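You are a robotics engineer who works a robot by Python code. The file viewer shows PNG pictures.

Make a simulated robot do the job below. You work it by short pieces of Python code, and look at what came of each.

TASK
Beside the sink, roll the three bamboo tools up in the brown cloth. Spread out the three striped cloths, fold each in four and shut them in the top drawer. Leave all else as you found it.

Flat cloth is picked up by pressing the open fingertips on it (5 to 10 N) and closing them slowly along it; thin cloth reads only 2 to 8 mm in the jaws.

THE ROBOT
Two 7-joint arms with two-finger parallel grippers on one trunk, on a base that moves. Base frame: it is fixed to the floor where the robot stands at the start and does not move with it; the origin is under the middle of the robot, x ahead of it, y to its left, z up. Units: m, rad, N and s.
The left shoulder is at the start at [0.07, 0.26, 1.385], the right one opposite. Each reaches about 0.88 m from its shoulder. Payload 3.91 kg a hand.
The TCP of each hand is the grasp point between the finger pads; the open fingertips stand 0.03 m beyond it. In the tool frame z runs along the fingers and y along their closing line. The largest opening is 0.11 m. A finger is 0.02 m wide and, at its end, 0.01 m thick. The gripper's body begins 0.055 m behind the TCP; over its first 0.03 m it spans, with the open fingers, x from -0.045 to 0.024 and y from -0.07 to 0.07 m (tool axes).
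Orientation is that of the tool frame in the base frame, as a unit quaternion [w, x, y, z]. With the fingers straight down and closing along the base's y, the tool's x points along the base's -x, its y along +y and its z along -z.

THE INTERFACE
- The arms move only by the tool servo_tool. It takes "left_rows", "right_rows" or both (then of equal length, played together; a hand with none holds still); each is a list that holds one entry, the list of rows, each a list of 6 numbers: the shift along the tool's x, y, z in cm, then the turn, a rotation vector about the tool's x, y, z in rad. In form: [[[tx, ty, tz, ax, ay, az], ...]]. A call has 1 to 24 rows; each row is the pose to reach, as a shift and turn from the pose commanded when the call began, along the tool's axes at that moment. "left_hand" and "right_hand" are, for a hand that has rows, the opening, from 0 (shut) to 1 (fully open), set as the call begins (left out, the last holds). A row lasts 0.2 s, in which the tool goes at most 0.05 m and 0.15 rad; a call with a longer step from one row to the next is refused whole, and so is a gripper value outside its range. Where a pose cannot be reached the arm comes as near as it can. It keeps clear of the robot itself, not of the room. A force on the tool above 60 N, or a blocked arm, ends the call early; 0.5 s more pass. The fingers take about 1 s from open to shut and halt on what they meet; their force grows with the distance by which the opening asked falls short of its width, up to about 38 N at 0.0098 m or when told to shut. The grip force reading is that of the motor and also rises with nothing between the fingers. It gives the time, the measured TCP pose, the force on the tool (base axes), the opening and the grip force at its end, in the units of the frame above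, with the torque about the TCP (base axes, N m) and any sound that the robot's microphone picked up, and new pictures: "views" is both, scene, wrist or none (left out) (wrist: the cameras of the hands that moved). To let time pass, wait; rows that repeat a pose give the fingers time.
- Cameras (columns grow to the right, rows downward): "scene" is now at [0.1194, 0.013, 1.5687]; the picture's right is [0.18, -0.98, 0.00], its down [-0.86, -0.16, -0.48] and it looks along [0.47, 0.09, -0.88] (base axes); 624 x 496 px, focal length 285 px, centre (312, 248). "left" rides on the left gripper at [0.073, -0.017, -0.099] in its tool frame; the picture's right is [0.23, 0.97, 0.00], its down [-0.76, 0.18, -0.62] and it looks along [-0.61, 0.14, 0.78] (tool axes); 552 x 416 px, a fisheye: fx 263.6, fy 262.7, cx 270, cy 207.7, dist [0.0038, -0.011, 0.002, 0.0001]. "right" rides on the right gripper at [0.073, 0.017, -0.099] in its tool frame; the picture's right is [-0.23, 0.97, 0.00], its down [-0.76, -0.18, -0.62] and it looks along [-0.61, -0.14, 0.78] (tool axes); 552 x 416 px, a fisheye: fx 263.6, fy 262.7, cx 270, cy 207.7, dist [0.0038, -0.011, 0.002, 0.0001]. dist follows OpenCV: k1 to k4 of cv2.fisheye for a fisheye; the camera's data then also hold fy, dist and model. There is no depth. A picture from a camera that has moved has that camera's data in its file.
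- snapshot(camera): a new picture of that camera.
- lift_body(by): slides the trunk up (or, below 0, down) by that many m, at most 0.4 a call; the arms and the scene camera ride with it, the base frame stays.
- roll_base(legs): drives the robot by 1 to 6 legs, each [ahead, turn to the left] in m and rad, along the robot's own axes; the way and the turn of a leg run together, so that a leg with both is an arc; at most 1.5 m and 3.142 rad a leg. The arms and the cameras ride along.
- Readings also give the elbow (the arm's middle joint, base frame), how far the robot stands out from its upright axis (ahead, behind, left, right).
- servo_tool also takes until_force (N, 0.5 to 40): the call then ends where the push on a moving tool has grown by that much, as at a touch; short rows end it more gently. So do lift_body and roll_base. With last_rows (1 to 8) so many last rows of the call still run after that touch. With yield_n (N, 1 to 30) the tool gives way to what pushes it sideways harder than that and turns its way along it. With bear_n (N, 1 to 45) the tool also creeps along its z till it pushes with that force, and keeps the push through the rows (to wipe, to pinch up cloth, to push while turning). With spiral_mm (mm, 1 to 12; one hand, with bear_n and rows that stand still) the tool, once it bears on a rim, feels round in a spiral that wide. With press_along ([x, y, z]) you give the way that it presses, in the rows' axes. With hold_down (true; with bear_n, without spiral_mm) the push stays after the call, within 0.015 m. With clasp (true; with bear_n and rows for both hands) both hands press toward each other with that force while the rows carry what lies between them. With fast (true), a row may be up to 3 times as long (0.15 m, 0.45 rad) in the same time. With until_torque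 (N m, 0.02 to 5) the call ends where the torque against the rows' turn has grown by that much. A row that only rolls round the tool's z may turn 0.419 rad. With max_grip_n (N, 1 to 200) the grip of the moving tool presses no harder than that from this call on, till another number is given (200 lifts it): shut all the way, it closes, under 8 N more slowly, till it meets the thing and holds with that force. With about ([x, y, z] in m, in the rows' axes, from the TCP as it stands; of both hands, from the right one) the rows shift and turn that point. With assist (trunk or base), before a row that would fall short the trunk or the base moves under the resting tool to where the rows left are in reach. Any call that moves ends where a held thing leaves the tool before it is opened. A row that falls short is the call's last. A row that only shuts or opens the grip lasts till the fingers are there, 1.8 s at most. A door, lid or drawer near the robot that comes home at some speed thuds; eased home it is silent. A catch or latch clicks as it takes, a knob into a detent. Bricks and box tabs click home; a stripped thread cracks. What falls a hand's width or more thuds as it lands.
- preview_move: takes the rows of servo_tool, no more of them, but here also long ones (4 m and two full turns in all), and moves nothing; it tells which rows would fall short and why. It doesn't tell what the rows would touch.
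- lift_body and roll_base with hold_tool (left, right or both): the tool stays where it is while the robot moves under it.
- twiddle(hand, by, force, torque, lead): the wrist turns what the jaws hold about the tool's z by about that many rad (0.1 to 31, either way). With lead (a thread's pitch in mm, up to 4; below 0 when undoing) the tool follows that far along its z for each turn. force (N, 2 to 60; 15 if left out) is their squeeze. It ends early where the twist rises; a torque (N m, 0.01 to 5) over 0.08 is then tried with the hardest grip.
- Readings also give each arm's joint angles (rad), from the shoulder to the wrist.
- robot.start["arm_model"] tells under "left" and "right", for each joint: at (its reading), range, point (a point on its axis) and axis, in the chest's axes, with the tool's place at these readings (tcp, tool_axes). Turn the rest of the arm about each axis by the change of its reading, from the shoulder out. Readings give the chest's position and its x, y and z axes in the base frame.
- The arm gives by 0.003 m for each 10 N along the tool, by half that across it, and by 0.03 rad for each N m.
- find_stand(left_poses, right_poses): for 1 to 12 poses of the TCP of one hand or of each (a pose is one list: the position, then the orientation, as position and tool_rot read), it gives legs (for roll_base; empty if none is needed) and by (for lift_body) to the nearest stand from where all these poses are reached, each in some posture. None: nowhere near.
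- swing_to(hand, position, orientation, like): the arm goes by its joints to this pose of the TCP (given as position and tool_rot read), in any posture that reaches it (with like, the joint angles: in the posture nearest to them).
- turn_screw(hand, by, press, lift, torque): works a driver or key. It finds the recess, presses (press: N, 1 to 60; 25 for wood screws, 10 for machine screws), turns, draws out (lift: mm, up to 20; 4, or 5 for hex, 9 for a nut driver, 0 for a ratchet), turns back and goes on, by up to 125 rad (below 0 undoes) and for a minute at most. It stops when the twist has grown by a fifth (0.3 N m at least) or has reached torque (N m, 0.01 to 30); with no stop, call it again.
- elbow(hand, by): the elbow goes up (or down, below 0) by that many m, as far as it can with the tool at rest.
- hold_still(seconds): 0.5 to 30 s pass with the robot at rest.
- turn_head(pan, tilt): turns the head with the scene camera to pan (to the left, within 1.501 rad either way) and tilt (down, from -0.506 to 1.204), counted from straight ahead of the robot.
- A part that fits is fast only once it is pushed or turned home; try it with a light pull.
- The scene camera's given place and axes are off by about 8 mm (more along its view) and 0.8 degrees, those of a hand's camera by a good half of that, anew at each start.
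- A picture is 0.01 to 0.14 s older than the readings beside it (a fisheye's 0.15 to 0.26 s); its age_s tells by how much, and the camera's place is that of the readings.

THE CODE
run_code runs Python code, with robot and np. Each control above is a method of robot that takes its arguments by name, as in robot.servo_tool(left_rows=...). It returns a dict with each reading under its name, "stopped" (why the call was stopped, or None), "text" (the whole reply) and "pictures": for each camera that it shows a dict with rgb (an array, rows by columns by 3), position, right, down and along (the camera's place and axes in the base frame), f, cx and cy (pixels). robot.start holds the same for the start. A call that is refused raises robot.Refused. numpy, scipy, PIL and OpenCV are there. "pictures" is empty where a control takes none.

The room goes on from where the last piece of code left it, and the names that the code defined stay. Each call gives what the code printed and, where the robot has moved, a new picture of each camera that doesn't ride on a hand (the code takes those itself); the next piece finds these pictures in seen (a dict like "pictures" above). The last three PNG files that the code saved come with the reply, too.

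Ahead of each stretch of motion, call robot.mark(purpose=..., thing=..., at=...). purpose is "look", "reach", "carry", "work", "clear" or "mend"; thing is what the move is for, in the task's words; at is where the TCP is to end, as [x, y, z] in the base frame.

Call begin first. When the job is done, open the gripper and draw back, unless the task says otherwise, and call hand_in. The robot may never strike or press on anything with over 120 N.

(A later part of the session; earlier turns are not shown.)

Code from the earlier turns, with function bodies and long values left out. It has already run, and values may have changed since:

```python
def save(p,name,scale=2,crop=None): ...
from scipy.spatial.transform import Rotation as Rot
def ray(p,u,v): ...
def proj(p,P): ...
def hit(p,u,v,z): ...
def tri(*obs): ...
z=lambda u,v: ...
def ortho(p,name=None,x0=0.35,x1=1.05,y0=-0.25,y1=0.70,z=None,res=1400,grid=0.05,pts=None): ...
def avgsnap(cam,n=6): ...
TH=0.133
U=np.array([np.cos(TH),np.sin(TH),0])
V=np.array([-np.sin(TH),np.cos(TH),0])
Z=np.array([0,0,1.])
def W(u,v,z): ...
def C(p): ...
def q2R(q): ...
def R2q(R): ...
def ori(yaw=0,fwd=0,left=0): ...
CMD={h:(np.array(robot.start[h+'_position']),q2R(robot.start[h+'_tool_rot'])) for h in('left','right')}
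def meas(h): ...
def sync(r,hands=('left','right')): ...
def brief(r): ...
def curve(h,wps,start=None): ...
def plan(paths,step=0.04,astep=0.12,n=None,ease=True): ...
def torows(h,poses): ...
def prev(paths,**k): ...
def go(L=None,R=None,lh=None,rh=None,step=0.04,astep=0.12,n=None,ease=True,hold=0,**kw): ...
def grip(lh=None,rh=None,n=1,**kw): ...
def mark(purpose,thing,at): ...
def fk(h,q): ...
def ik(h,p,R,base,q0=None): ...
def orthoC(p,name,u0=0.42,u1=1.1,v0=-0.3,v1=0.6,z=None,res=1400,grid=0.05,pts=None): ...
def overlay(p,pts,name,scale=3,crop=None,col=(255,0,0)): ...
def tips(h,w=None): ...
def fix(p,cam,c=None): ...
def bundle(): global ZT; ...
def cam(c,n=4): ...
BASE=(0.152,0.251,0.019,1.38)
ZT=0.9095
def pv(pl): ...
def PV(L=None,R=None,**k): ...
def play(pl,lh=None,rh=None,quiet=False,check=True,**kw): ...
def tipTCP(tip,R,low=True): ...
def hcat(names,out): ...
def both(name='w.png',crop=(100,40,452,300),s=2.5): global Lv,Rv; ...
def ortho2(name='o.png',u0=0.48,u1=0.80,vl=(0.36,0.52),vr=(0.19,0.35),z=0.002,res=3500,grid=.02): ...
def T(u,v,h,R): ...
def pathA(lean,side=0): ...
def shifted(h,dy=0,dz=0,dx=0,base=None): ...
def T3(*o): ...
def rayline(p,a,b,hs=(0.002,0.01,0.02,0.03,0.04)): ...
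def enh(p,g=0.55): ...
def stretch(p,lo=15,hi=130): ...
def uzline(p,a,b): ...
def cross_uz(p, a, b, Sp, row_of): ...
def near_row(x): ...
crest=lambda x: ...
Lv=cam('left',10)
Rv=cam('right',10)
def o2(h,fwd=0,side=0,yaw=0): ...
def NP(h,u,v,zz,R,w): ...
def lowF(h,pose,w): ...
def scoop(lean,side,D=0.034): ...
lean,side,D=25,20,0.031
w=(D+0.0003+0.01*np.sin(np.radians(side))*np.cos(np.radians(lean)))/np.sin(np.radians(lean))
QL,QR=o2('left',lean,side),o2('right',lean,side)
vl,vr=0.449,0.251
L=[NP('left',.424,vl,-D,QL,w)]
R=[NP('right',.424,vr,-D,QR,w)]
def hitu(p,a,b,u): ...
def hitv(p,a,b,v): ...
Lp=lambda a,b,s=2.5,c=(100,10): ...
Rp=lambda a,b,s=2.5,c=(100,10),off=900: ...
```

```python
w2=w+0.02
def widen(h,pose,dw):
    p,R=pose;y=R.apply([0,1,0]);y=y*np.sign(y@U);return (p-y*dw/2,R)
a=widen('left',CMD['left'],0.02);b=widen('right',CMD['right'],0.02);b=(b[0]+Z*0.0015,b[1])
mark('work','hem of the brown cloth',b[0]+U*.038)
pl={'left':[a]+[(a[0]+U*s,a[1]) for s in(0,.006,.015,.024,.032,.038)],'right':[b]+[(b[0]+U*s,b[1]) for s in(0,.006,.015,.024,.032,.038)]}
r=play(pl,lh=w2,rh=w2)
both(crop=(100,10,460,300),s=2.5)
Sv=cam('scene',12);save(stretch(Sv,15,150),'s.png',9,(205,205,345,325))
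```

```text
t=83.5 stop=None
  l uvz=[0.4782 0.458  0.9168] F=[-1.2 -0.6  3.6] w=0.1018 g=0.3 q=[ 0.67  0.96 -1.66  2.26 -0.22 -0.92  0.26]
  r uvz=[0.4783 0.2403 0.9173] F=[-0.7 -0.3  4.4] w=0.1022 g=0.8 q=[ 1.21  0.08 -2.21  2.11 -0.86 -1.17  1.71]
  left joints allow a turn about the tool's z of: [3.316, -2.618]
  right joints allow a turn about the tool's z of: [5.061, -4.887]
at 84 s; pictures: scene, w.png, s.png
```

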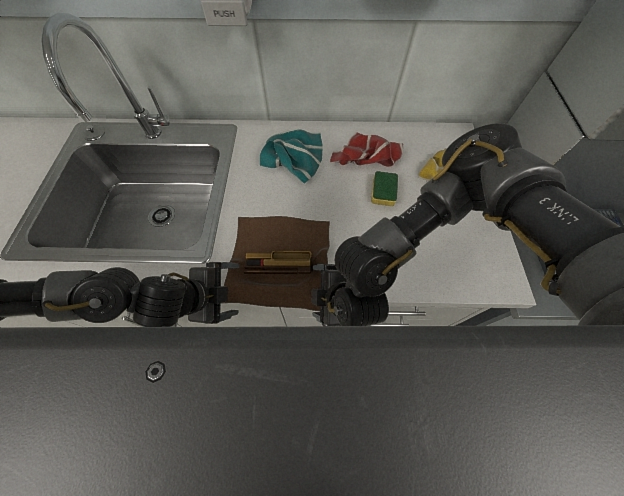

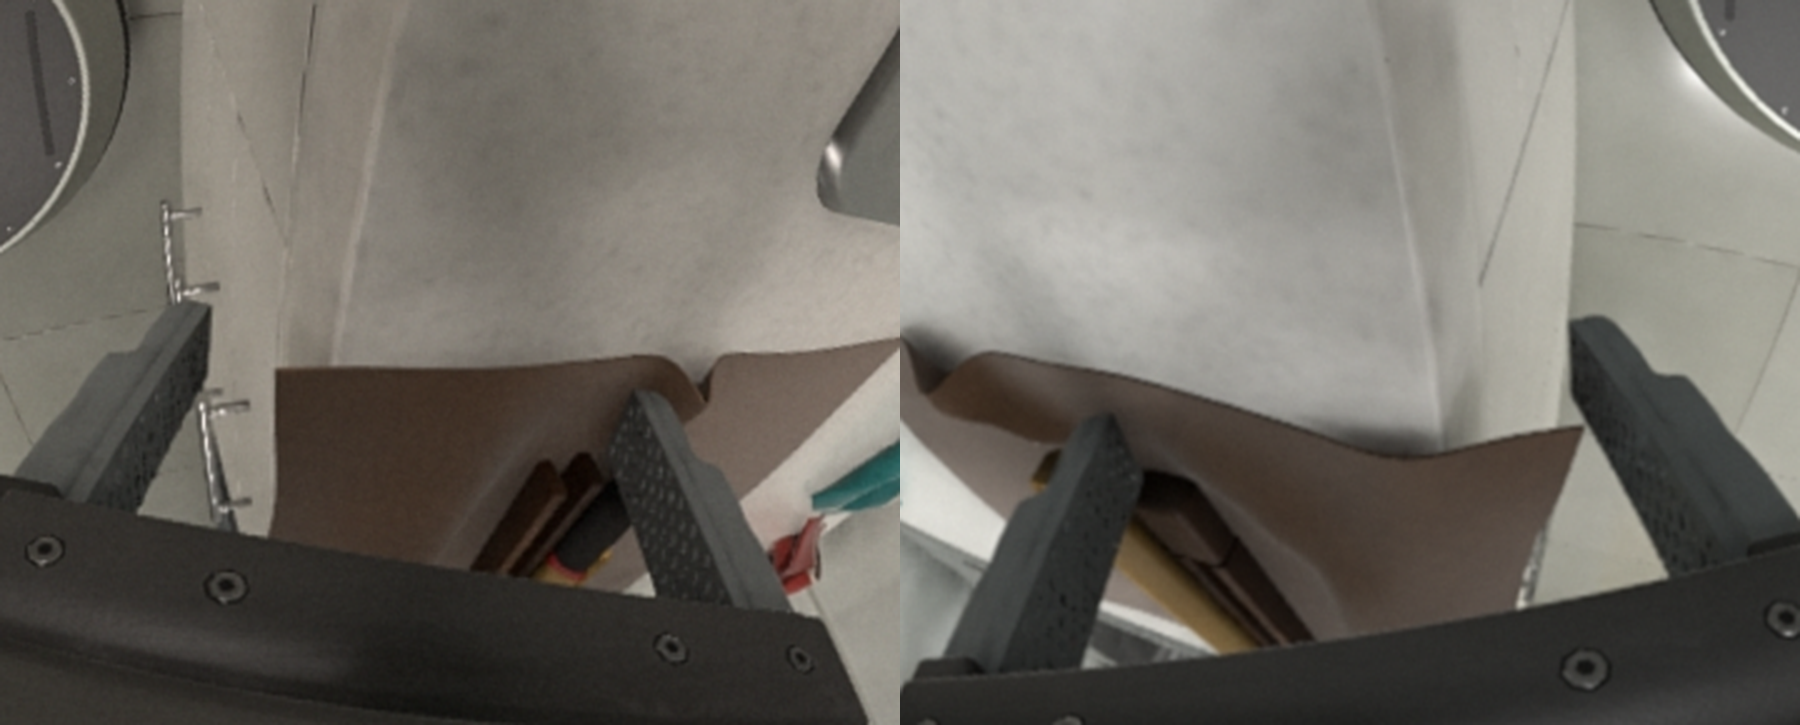

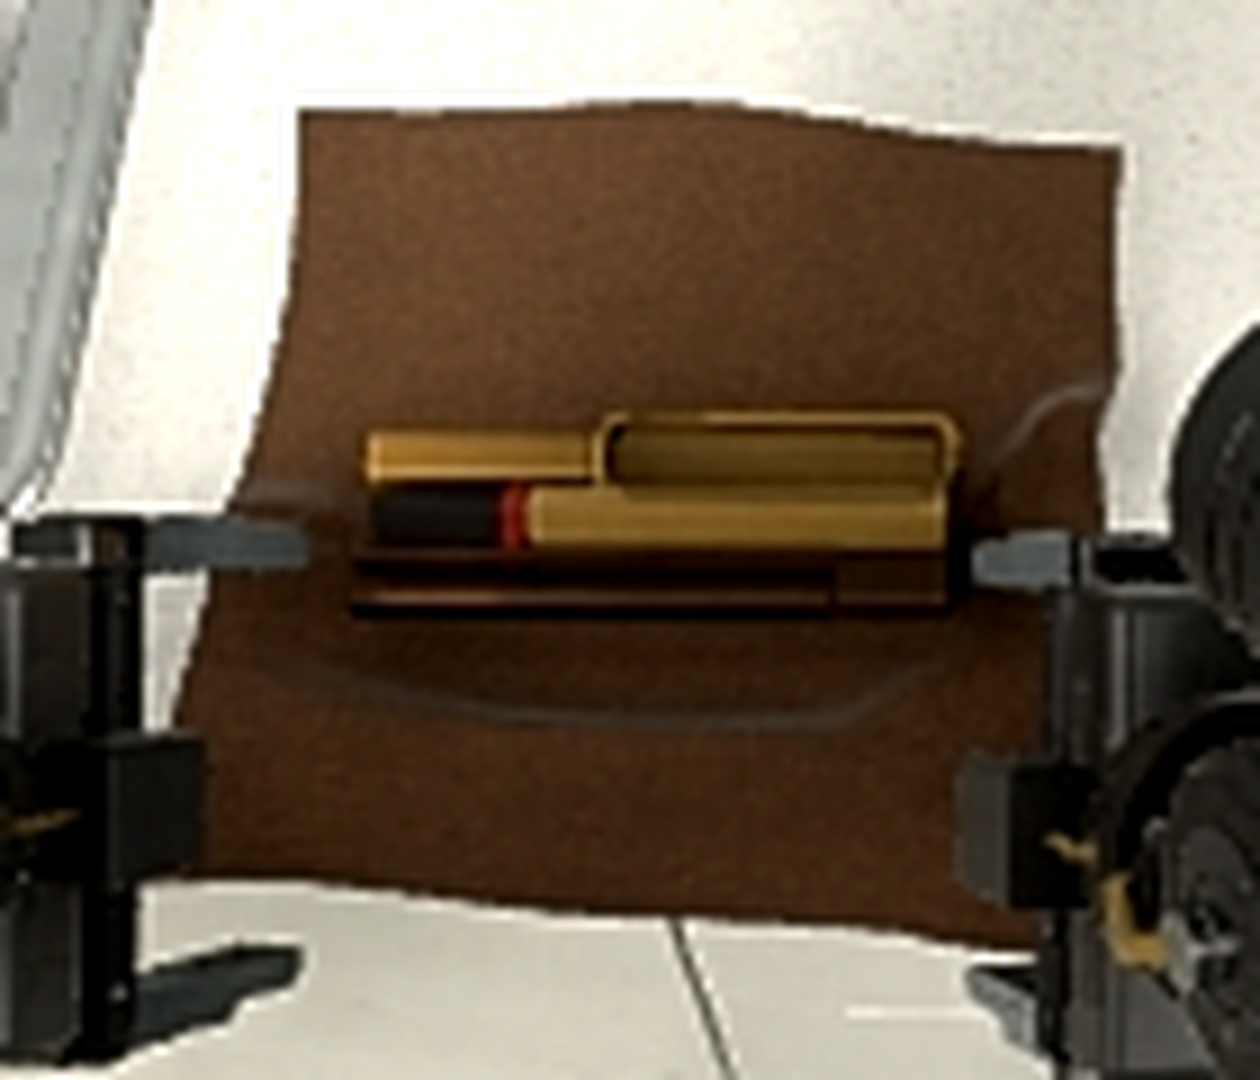

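```python
print('L corner',rayline(*Lp(276,368),(0.002,0,-0.005)),'edge',rayline(*Lp(275,470),(0.002,)),rayline(*Lp(270,535),(0.002,)),C(hit(*Lp(337,350),ZT)))
print('R corner',rayline(*Rp(1582,426),(0.002,-0.003,-0.008)),'edge',rayline(*Rp(1550,510),(0.002,-0.003,-0.008)),rayline(*Rp(1517,608),(0.002,-0.003)),C(hit(*Rp(1438,420),ZT)))
for x,y in[(200,876),(400,888),(650,915),(850,927),(1030,950)]: print(rayline(Sv,205+x/9,205+y/9,(0.002,-0.005)))
print('tools',rayline(Sv,205+600/9,205+615/9,(0.002,)),rayline(Sv,205+750/9,205+412/9,(0.018,)),'far',rayline(Sv,205+700/9,205+100/9,(0.002,)))
for h in('left','right'): print([ (C(p)-[0,0,ZT]).round(3) for p in tips(h)])
```

```text
L corner [(0.449, 0.484, 0.002), (0.45, 0.482, 0), (0.451, 0.476, -0.005)] edge [(0.45, 0.454, 0.002)] [(0.449, 0.426, 0.002)] [0.4596 0.484  0.9095]
R corner [(0.439, 0.218, 0.002), (0.439, 0.225, -0.003), (0.439, 0.231, -0.008)] edge [(0.442, 0.244, 0.002), (0.442, 0.253, -0.003), (0.442, 0.261, -0.008)] [(0.445, 0.294, 0.002), (0.446, 0.307, -0.003)] [0.4616 0.2263 0.9095]
[(0.451, 0.461, 0.002), (0.453, 0.463, -0.005)]
[(0.449, 0.409, 0.002), (0.451, 0.41, -0.005)]
[(0.443, 0.344, 0.002), (0.445, 0.344, -0.005)]
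[(0.441, 0.292, 0.002), (0.443, 0.292, -0.005)]
[(0.436, 0.246, 0.002), (0.438, 0.246, -0.005)]
tools [(0.526, 0.364, 0.002)] [(0.58, 0.325, 0.018)] far [(0.693, 0.348, 0.002)]
[array([0.538, 0.457, 0.001]), array([0.535, 0.438, 0.007]), array([ 0.446,  0.457, -0.043]), array([ 0.443,  0.438, -0.037])]
[array([ 0.446,  0.241, -0.043]), array([ 0.443,  0.26 , -0.037]), array([0.538, 0.241, 0.001]), array([0.535, 0.26 , 0.007])]
at 84 s; pictures: none, as the robot has not moved
```

```python
a=CMD['left'];b=CMD['right']
L=[(a[0]-U*0.010,QL),NP('left',.443,vl,-.028,QL,w2),NP('left',.452,vl,-.020,QL,w2),NP('left',.455,vl,0.002,QL,w2),NP('left',.461,vl,.011,QL,w2),NP('left',.466,vl,.012,QL,w2)]
R=[(b[0]-U*0.002,QR),NP('right',.446,vr,-.028,QR,w2),NP('right',.452,vr,-.020,QR,w2),NP('right',.455,vr,0.002,QR,w2),NP('right',.461,vr,.011,QR,w2),NP('right',.466,vr,.012,QR,w2)]
pl=plan({'left':L[1:],'right':R[1:]},.008,ease=False) if False else None
pl={}
for h,P in(('left',L),('right',R)):
    pl[h]=[P[0]]
    for p,q in zip(P[:-1],P[1:]):
        n=2 if np.linalg.norm(L[1][0]-L[0][0])>0 else 1
        for s in(.5,1): pl[h].append((p[0]+(q[0]-p[0])*s,p[1]))
mark('reach','hem of the brown cloth',R[-1][0])
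r=play(pl)
both(crop=(60,40,500,330),s=2)
```

```text
t=86.7 stop=None
  l uvz=[0.5001 0.4594 0.9661] F=[-0.5  0.4 -0.1] w=0.1018 g=0.1 q=[ 0.91  0.94 -1.68  2.35 -0.58 -0.91  0.67]
  r uvz=[0.5009 0.2406 0.9655] F=[ 0.   0.2 -0.2] w=0.1018 g=0.0 q=[ 1.33  0.05 -2.12  2.2  -1.1  -1.06  1.97]
  left joints allow a turn about the tool's z of: [3.665, -2.269]
  right joints allow a turn about the tool's z of: [1.047, -5.061]
at 87 s; pictures: scene, w.png
```

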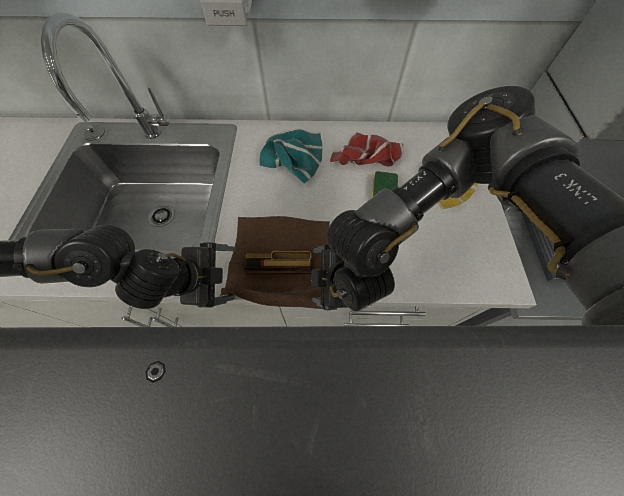

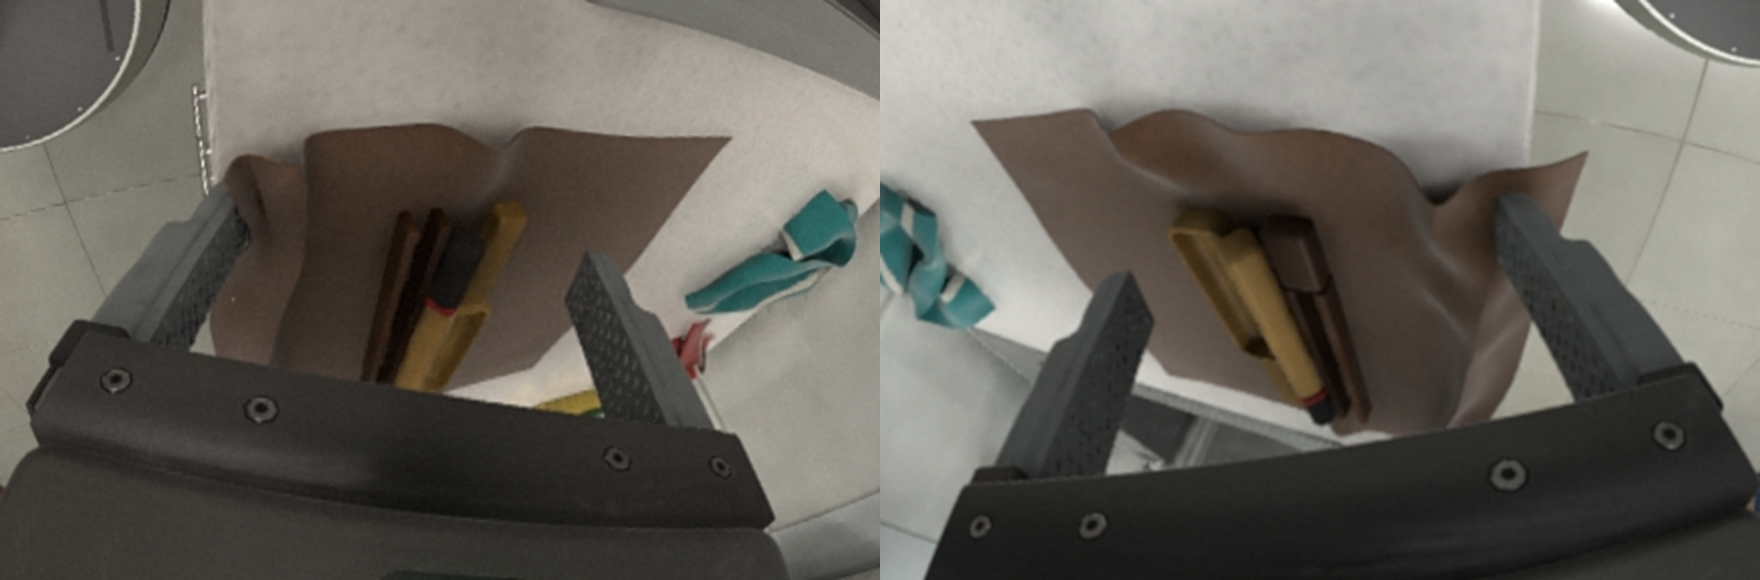

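```python
Sv=cam('scene',24);save(stretch(Sv,15,150),'s.png',10,(205,210,345,320))
Lv=cam('left',10);Rv=cam('right',10)
save(stretch(Lv,10,190),'l.png',6,(120,80,280,240));save(stretch(Rv,10,190),'r.png',6,(280,80,440,260));hcat(['l.png','r.png'],'w.png')
```

```text
at 87 s; pictures: s.png, w.png
```

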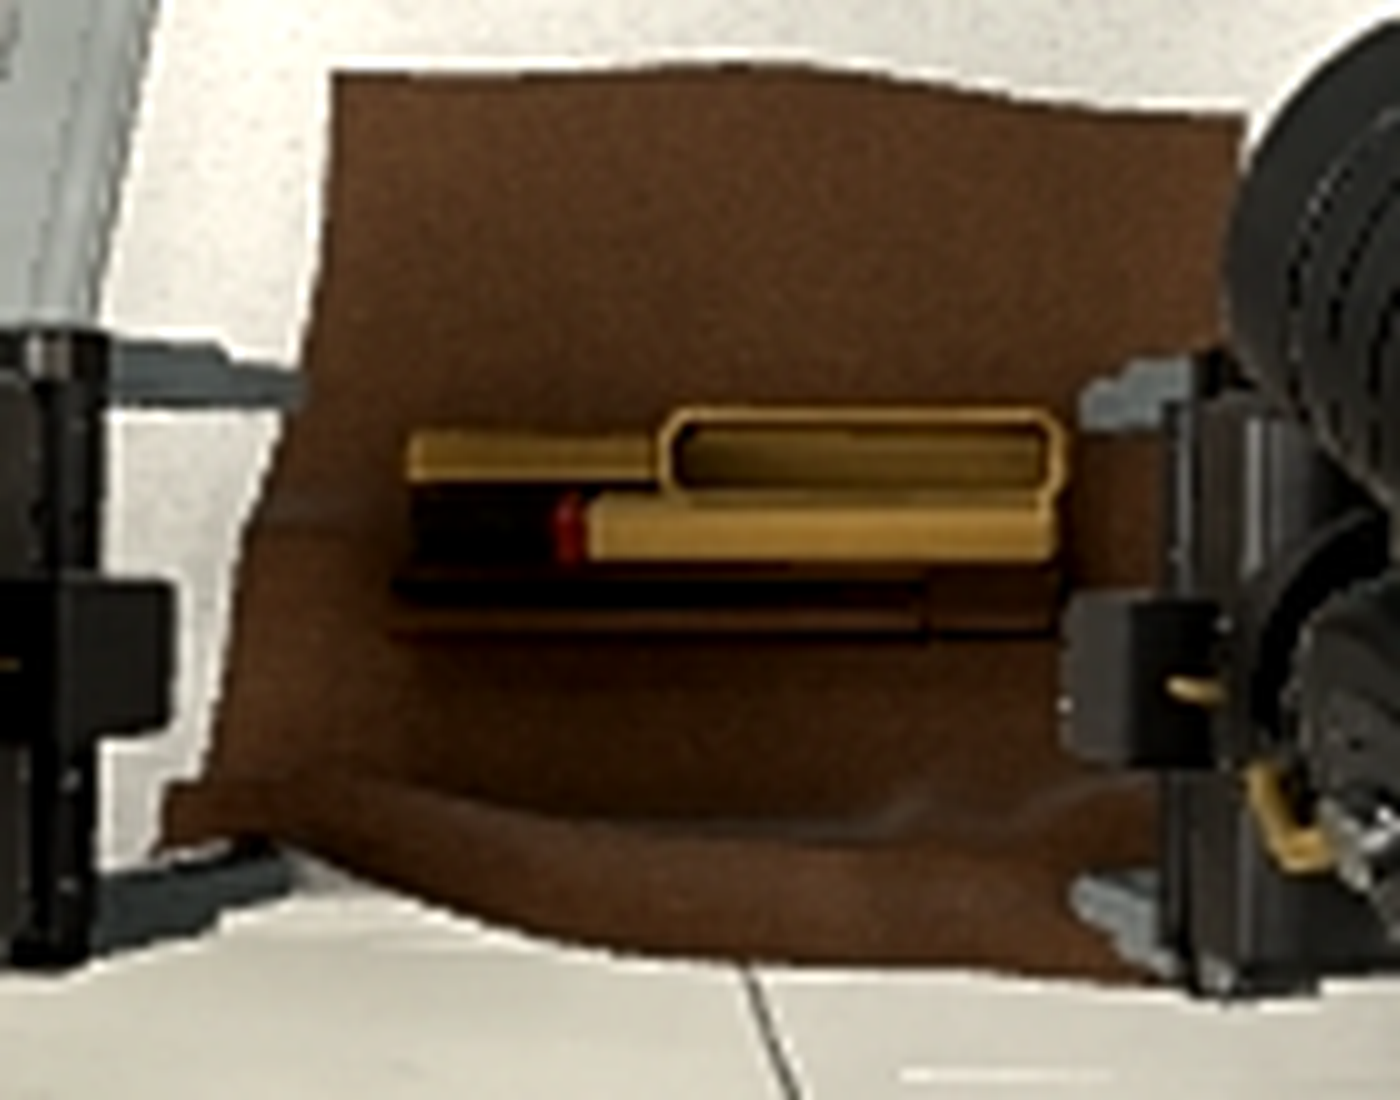

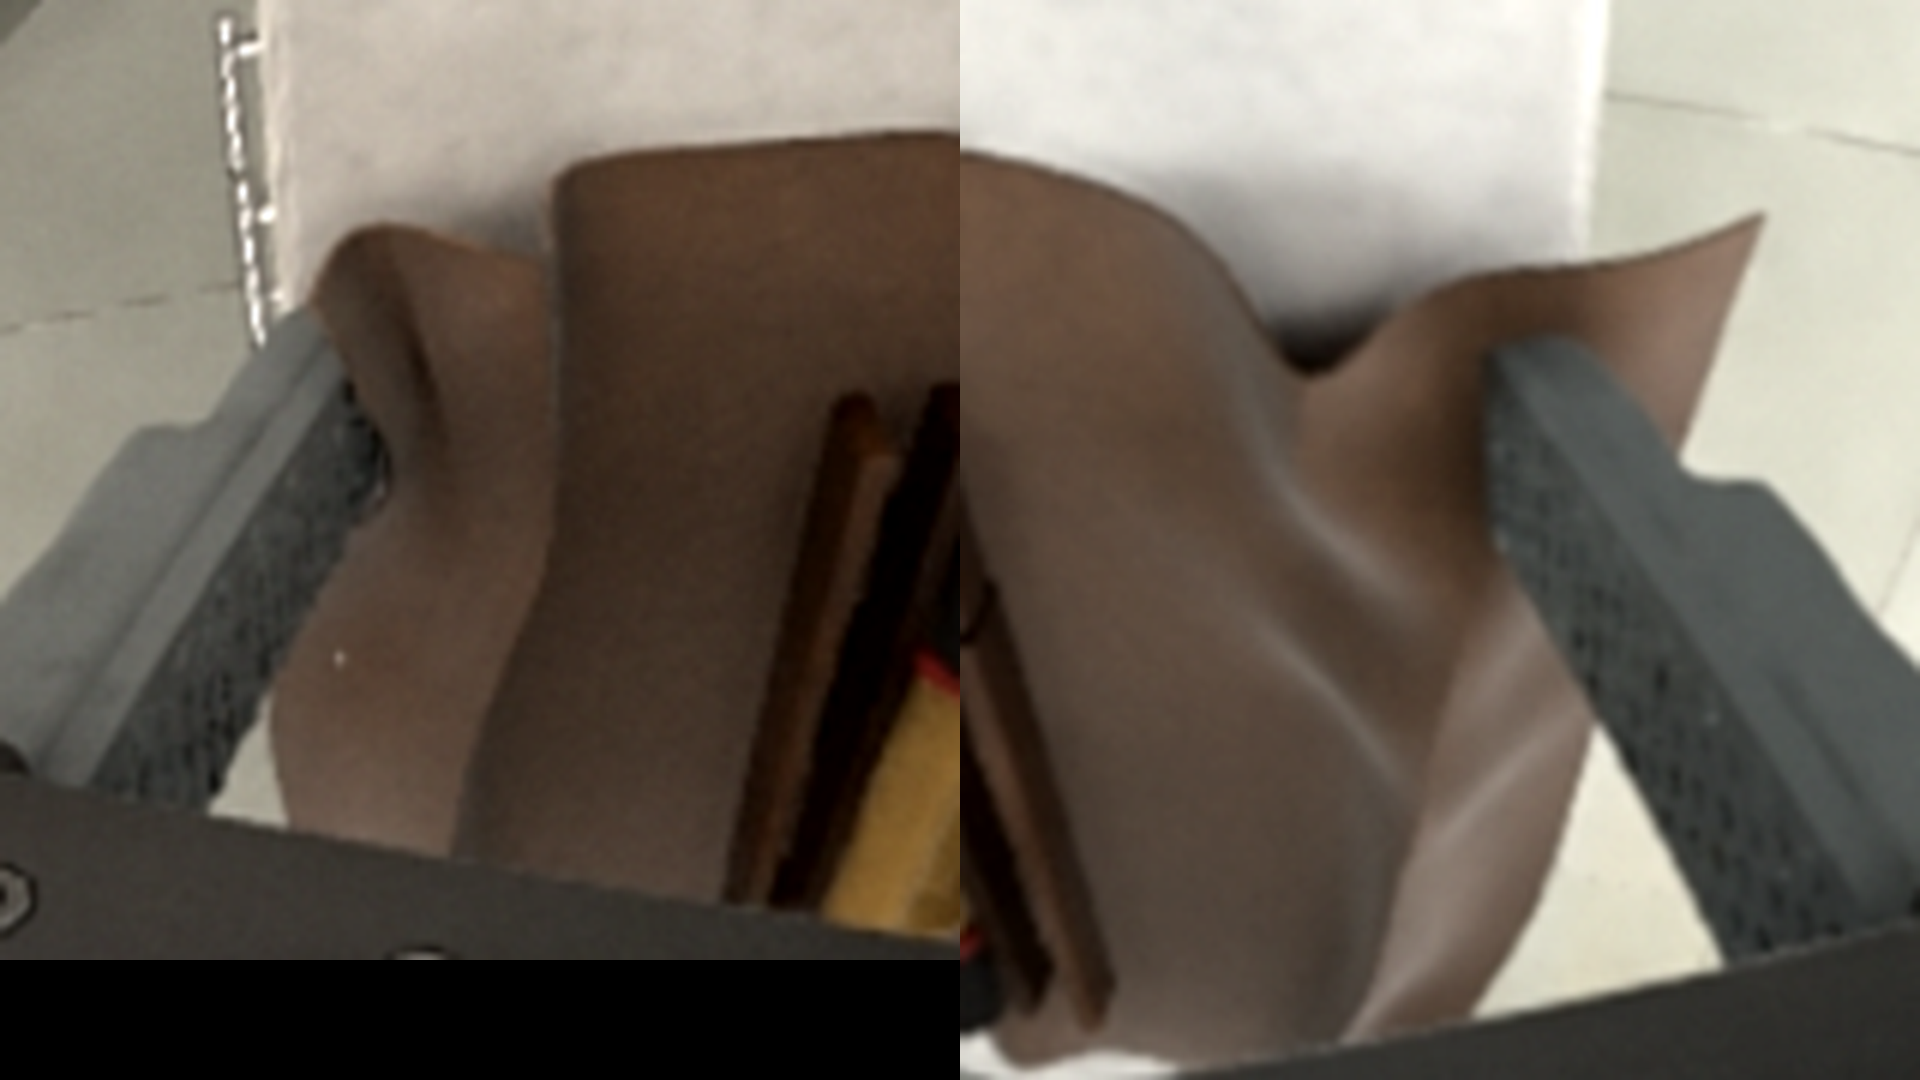

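```python
def TT(h,u,v,zz,f,s): return T(u,v,zz,o2(h,f,s))
for f,s in[(60,40),(70,45),(75,50),(80,45),(70,35)]:
    P={}
    for h,v,o in(('left',.452,1),('right',.25,-1)):
        P[h]=[TT(h,.485,v+o*.01,.04,30,30),TT(h,.45,v+o*.02,.025,45,s),TT(h,.425,v+o*.025,.008,f,s),TT(h,.45,v,0.0,f,s)]
    t=pv(plan(P,.03))['text']
    print(f,s,ik('left',*P['left'][-1],BASE),ik('right',*P['right'][-1],BASE,[.5,.6,-1.8,2.1,.5,-.6,-.5]),'\n   ',[x[:130] for x in t.split('\n')])
```

```text
60 40 (array([ 0.19,  1.05, -1.69,  2.07,  0.71, -0.05, -0.76]), 0.0, 0.0) (array([ 0.2 ,  0.53, -1.77,  2.04,  0.94, -0.42, -1.08]), 0.0, 0.0) 
    ["right hand would fall short: row 2, 3, 4, 5, 6, 7, 8, 9 (row 2: the arm can't take that pose from this posture; short by 0.006 m a"]
70 45 (array([ 0.18,  1.02, -1.7 ,  1.94,  0.77,  0.18, -0.81]), 0.0, 0.0) (array([ 0.22,  0.55, -1.82,  1.93,  0.93, -0.19, -1.08]), 0.0, 0.0) 
    ["right hand would fall short: row 2, 3, 4, 5, 6, 7 (row 2: the arm can't take that pose from this posture; short by 0.007 m and 0.0"]
75 50 (array([ 0.21,  1.01, -1.72,  1.86,  0.75,  0.33, -0.81]), 0.0, 0.0) (array([ 0.26,  0.57, -1.85,  1.87,  0.89, -0.06, -1.06]), 0.0, 0.0) 
    ["right hand would fall short: row 2, 3, 4, 5 (row 2: the arm can't take that pose from this posture; short by 0.007 m and 0.052 rad"]
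80 45 (array([ 0.13,  0.96, -1.69,  1.84,  0.87,  0.33, -0.9 ]), 0.0, 0.0) (array([ 0.2 ,  0.52, -1.84,  1.82,  1.  , -0.02, -1.16]), 0.0, 0.0) 
    ["right hand would fall short: row 2, 3, 4, 5, 6 (row 2: the arm can't take that pose from this posture; short by 0.006 m and 0.035 "]
70 35 (array([ 0.07,  0.96, -1.65,  2.01,  0.9 ,  0.04, -0.94]), 0.0, 0.0) (array([ 0.11,  0.46, -1.76,  1.94,  1.09, -0.26, -1.26]), 0.0, 0.0) 
    ["right hand would fall short: row 2, 3, 4, 5, 6, 7, 8, 9, 10 (row 2: the arm can't take that pose from this posture; short by 0.007"]
at 87 s; pictures: scene
```

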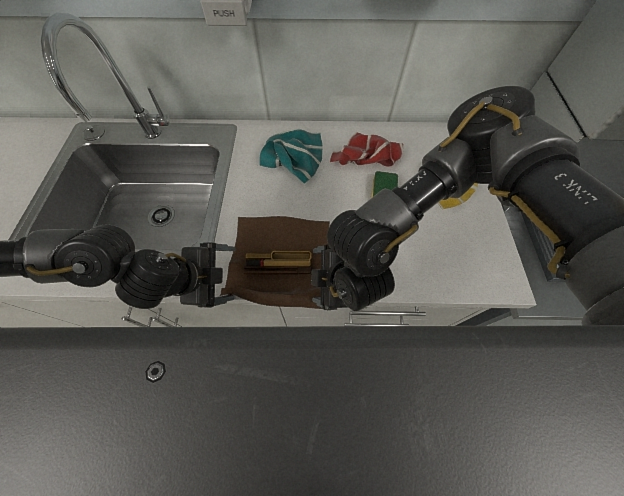

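```python
f,s=72,48
for mids in [((18,38),(28,55),(50,55)),((20,40),(35,52),(55,52)),((12,35),(20,52),(50,52))]:
    P={}
    for h,v,o in(('left',.452,1),('right',.25,-1)):
        P[h]=[TT(h,.49,v+o*.01,.045,*mids[0]),TT(h,.455,v+o*.02,.04,*mids[1]),TT(h,.425,v+o*.03,.025,*mids[2]),TT(h,.42,v+o*.03,.008,f,s),TT(h,.45,v,0.0,f,s)]
    t=pv(plan(P,.03))['text'];print(mids,[x[:130] for x in t.split('\n')])
for h in('left','right'):
    q=ik(h,*P[h][-1],BASE,[.2,.8,-1.8,1.9,.8,0,-.9])[0];pts=fk(h,q)[2]
    print(q,[C(Rot.from_rotvec(Z*(TH+.019)).apply(p)+W(.152,.251,1.38)) for p in pts[3:]])
```

```text
((18, 38), (28, 55), (50, 55)) ['every row is in reach']
((20, 40), (35, 52), (55, 52)) ['every row is in reach']
((12, 35), (20, 52), (50, 52)) ['every row is in reach']
[ 0.26  1.02 -1.8   1.9   0.8   0.25 -0.79] [array([0.2617, 0.8197, 1.1621]), array([0.2572, 0.6637, 0.9876]), array([0.3105, 0.6172, 0.956 ]), array([0.3456, 0.5765, 0.9446])]
[ 0.21  0.58 -1.77  1.91  0.84 -0.11 -1.07] [array([ 0.2936, -0.1887,  1.0528]), array([0.2625, 0.025 , 0.9623]), array([0.3111, 0.0849, 0.9545]), array([0.3462, 0.1257, 0.9431])]
at 87 s; pictures: scene
```

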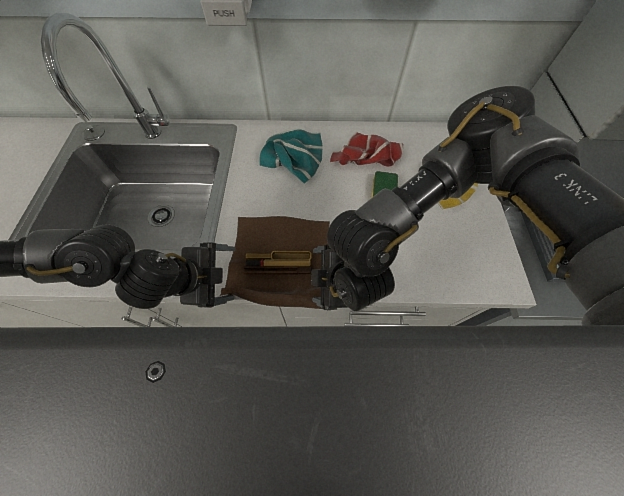

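```python
def bodypts(h,w):
    s=-1 if h=='left' else 1;P=[]
    for x in(.01,-.01):
        for sg in(1,-1):
            P+=[(x,sg*w/2,.03),(x,sg*(w/2+.009),.029),(x,sg*(w/2+.016),.008),(x,sg*(w/2+.02),-.05),(x,sg*w/2,0)]
    nf=len(P)
    for x in(.024,-.045):
        for y in np.linspace(-.07,.07,5):
            for zz in(-.055,-.11): P.append((x,y,zz))
    for dx in(-.02,.025):
        for dy in(-.022,.022):
            for dz in(-.03,.015): P.append((.073+dx,.017*s+dy,-.099+dz))
    for a in np.linspace(0,6.28,12):
        for zz in(-.14,-.19,-.24): P.append((.055*np.cos(a),.055*np.sin(a),zz))
    return np.array(P),nf
def clear(pl,w):
    out={}
    for h,ps in pl.items():
        B,nf=bodypts(h,w);mf=mb=9
        for p,R in ps:
            X=R.apply(B)+p;du=0.458-X@U;dz=X[:,2]-ZT
            dd=np.where((du>0)&(dz>0),np.hypot(du,dz),np.maximum(du,dz));mf=min(mf,dd[:nf].min());mb=min(mb,dd[nf:].min())
        out[h]=(round(mf,4),round(mb,4))
    return out
print(clear(plan(P,.01),0.04))
mark('mend','hem of the brown cloth',NP('left',.448,vl,.012,QL,w2)[0])
r=go(L=[NP('left',.456,vl,.010,QL,w2),NP('left',.444,vl,.010,QL,w2)],step=.008,ease=False)
both(crop=(60,40,500,330),s=2)
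```

```text
{'left': (0.0071, 0.0113), 'right': (0.0071, 0.0113)}
t=87.7 stop=None
  l uvz=[0.4778 0.4592 0.9638] F=[-0.5 -0.2 -0.1] w=0.1018 g=0.2 q=[ 0.84  0.96 -1.67  2.39 -0.52 -0.97  0.6 ]
  r uvz=[0.5008 0.2408 0.9656] F=[-0.1  0.3 -0.2] w=0.1018 g=0.1 q=[ 1.33  0.05 -2.12  2.2  -1.1  -1.06  1.97]
  left joints allow a turn about the tool's z of: [3.665, -2.443]
at 88 s; pictures: scene, w.png
```

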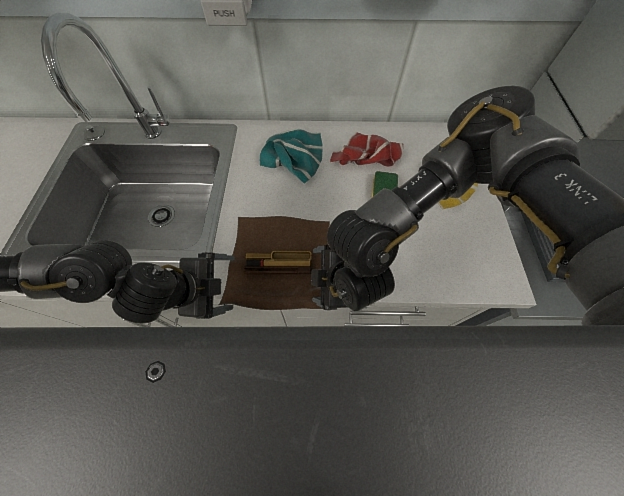

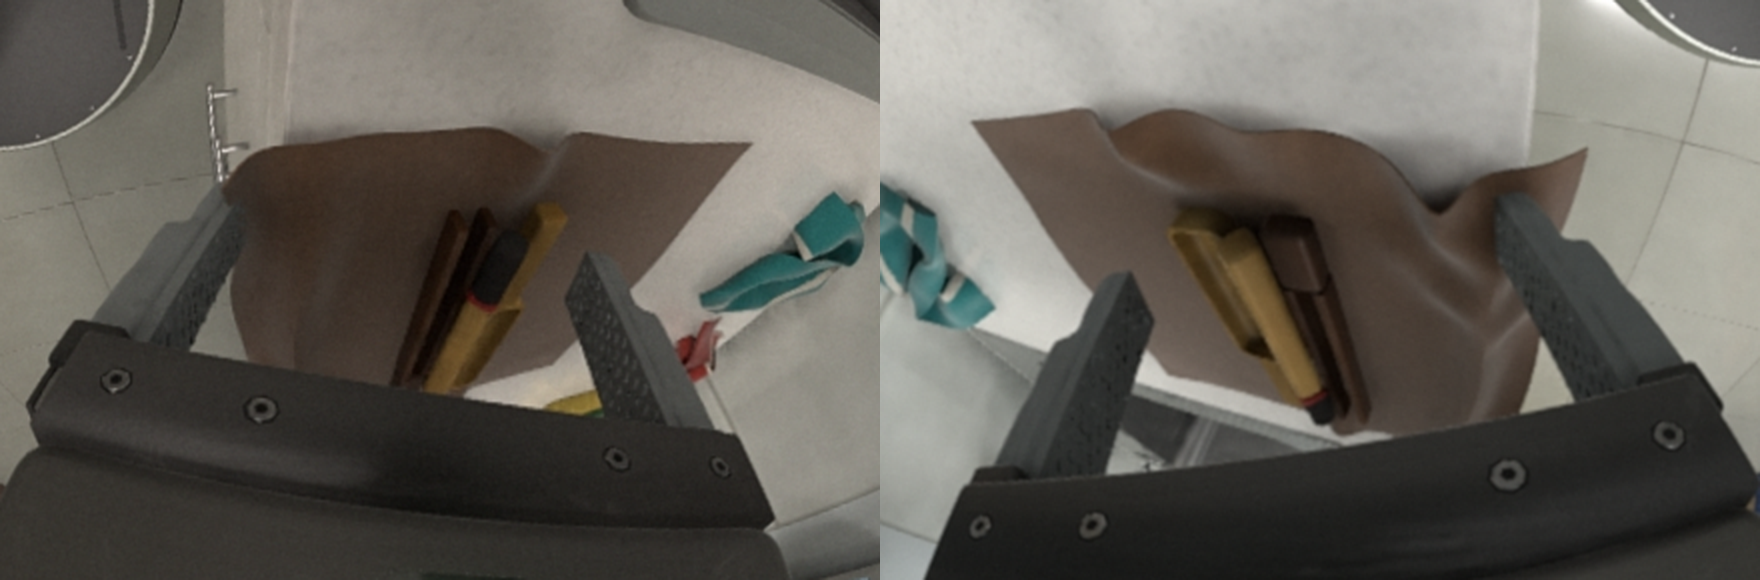

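```python
P={'left':[TT('left',.462,.46,.042,25,30),TT('left',.44,.475,.04,35,52),TT('left',.415,.485,.025,55,52)],
   'right':[TT('right',.49,.24,.052,20,40),TT('right',.45,.23,.045,35,52),TT('right',.415,.22,.025,55,52)]}
pl=plan(P,.03,.12);print(clear(pl,w2))
mark('reach','hem of the brown cloth',TT('right',.45,.25,0,f,s)[0])
r=play(pl,quiet=True)
P={'left':[TT('left',.418,.482,.008,f,s)],'right':[TT('right',.418,.22,.008,f,s)]}
pl=plan(P,.03,.1);print(clear(pl,.05))
r=play(pl,lh=0.045,rh=0.045)
both(crop=(100,40,460,330),s=2.5)
```

```text
{'left': (0.0197, 0.0382), 'right': (0.0106, 0.0388)}
{'left': (0.0388, 0.0424), 'right': (0.0388, 0.0424)}
t=92.0 stop=None
  l uvz=[0.3986 0.5037 0.9212] F=[-0.8 -0.3  0.1] w=0.0597 g=0.0 q=[ 0.1   1.09 -1.67  1.92  0.77  0.34 -0.82]
  r uvz=[0.3995 0.1972 0.9217] F=[ 0.5  0.1 -0.2] w=0.0597 g=0.0 q=[ 0.16  0.66 -1.82  1.98  0.9  -0.05 -1.11]
  left joints allow a turn about the tool's z of: [2.269, -3.84]
  right joints allow a turn about the tool's z of: [4.189, -1.92]
at 92 s; pictures: scene, w.png
```

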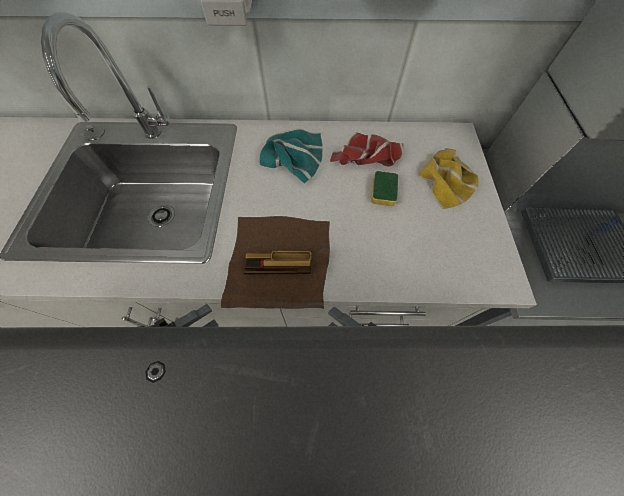

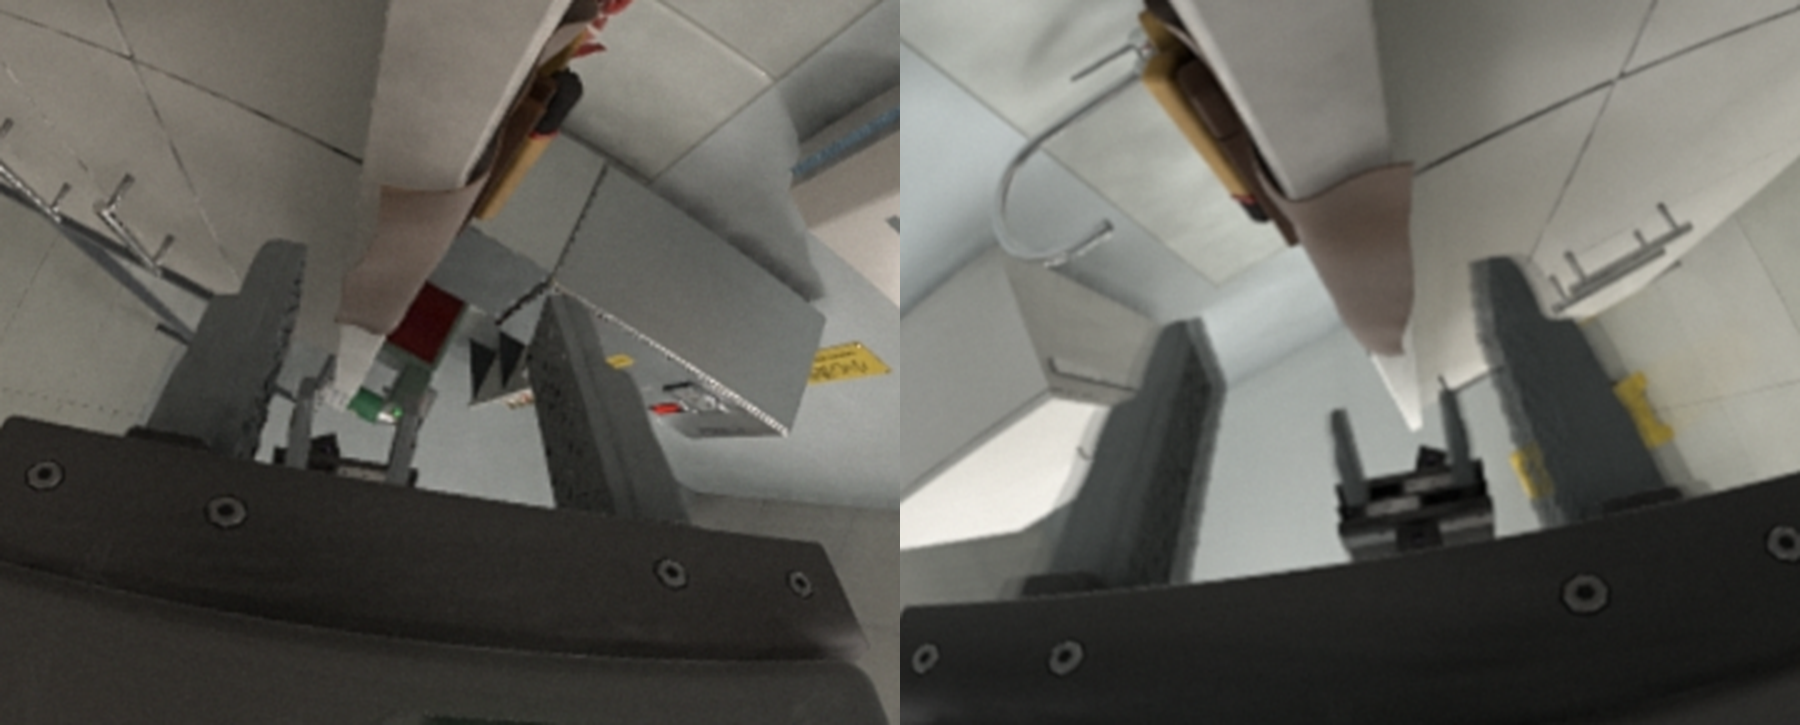

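```python
Sv=cam('scene',16);save(stretch(Sv,15,190),'s.png',10,(205,210,345,320))
both(crop=(200,60,340,210),s=6)
```

```text
at 92 s; pictures: s.png, w.png
```

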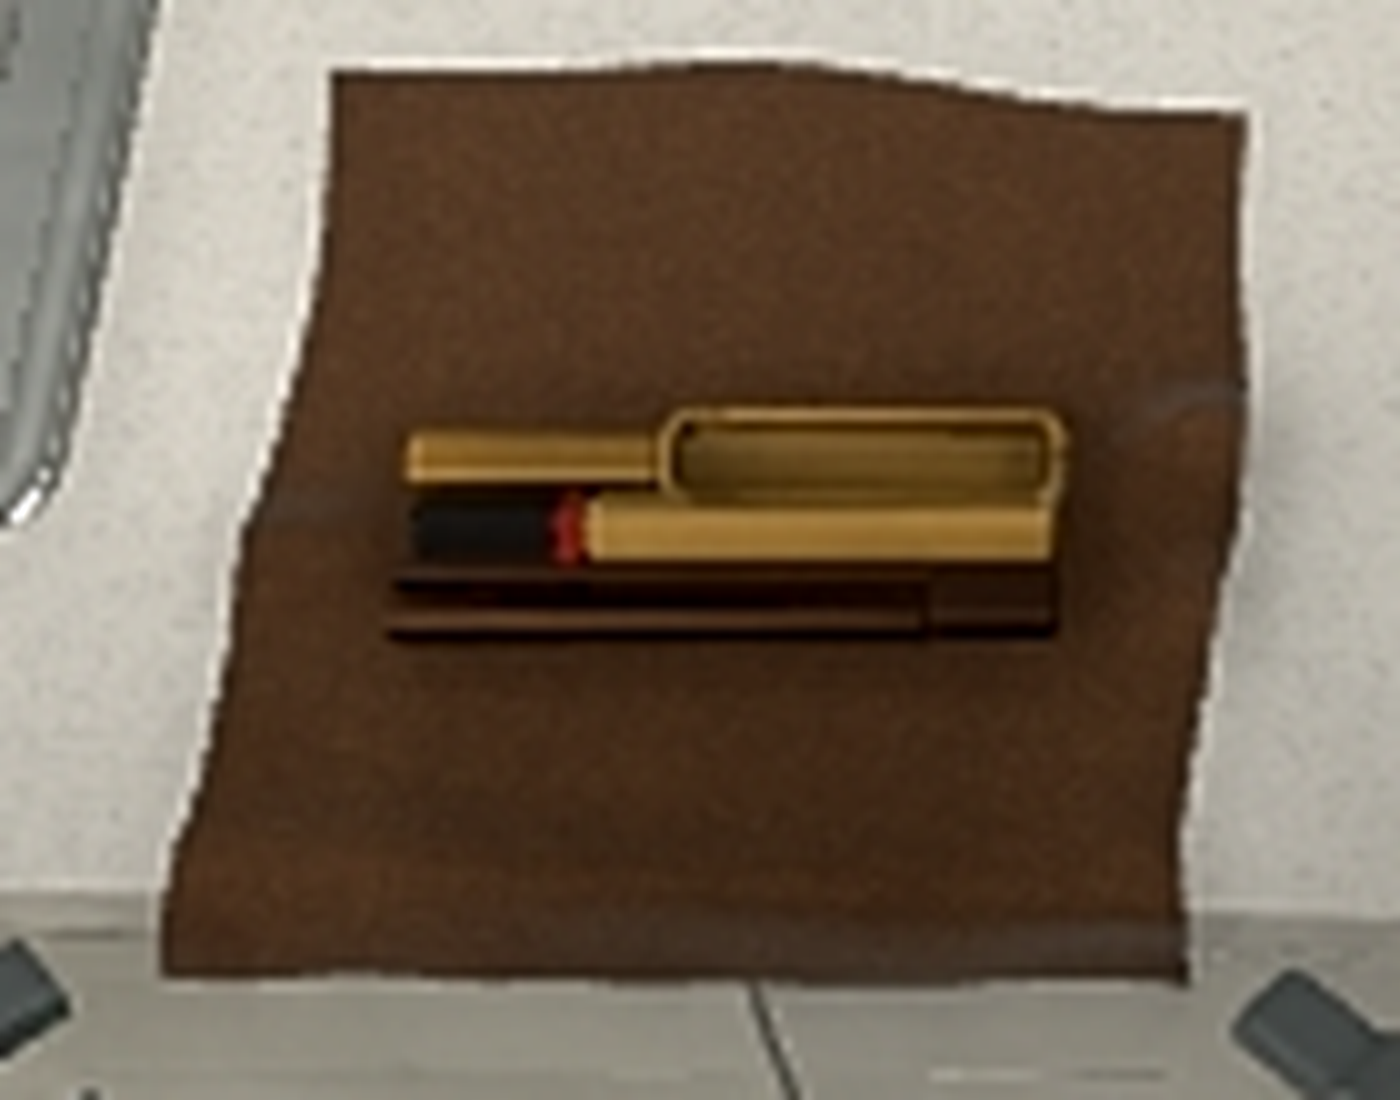

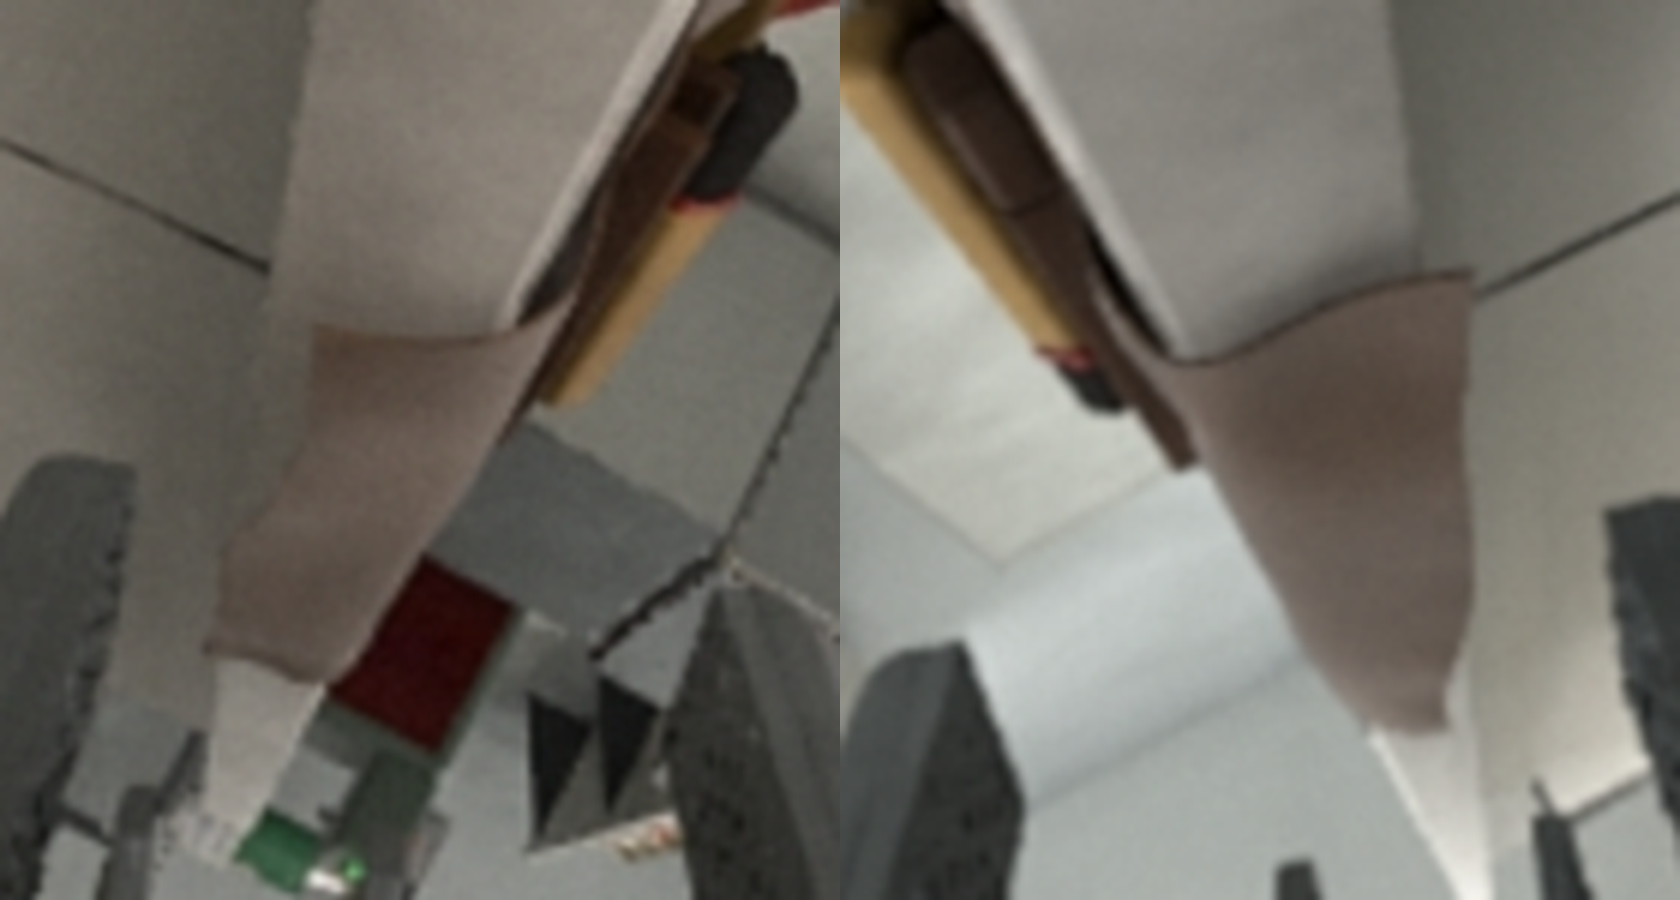

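```python
l_=lambda a,b:(Lv,200+a/6,60+b/6);r_=lambda a,b:(Rv,200+(a-840)/6,60+b/6);s_=lambda a,b:(Sv,205+a/10,210+b/10)
print('L',T3(l_(316,325),r_(1445,728),s_(162,977)),T3(l_(316,325),s_(162,977)))
print('R',T3(r_(1473,270),l_(208,648),s_(1188,990)),T3(r_(1473,270),s_(1188,990)))
for px in[(310,430),(280,490),(230,545)]: print('Ledge',hitu(*l_(*px),0.444).round(3))
for px in[(1466,380),(1470,480),(1473,590),(1450,680)]: print('Redge',hitu(*r_(*px),0.444).round(3))
print('slab',hitu(*l_(300,130),0.459),hitu(*l_(600,160),0.459),hitu(*r_(1403,100),0.459),hitu(*r_(1060,140),0.459))
print('tools',rayline(*s_(700,642),(0.002,)),rayline(*s_(850,408),(0.018,)),'far',rayline(*s_(750,62),(0.002,)),rayline(*s_(333,72),(0.002,)),rayline(*s_(1247,115),(0.002,)))
```

```text
L (array([ 0.4438,  0.4778, -0.0162]), [0.0028, 0.0033, 0.0012]) (array([ 0.4423,  0.4788, -0.0176]), [0.0011, 0.0011])
R (array([ 0.4504,  0.2344, -0.0299]), [0.0009, 0.0017, 0.0017]) (array([ 0.4498,  0.2343, -0.0309]), [0.0009, 0.0009])
Ledge [ 0.444  0.44  -0.016]
Ledge [ 0.444  0.411 -0.018]
Ledge [ 0.444  0.369 -0.024]
Redge [ 0.444  0.245 -0.026]
Redge [ 0.444  0.281 -0.025]
Redge [ 0.444  0.341 -0.024]
Redge [ 0.444  0.406 -0.017]
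slab [ 0.459   0.4826 -0.03  ] [ 0.459   0.5047 -0.0007] [ 0.459   0.209  -0.0289] [0.459  0.1883 0.001 ]
tools [(0.524, 0.355, 0.002)] [(0.58, 0.32, 0.018)] far [(0.693, 0.355, 0.002)] [(0.687, 0.468, 0.002)] [(0.678, 0.22, 0.002)]
at 92 s; pictures: none, as the robot has not moved
```

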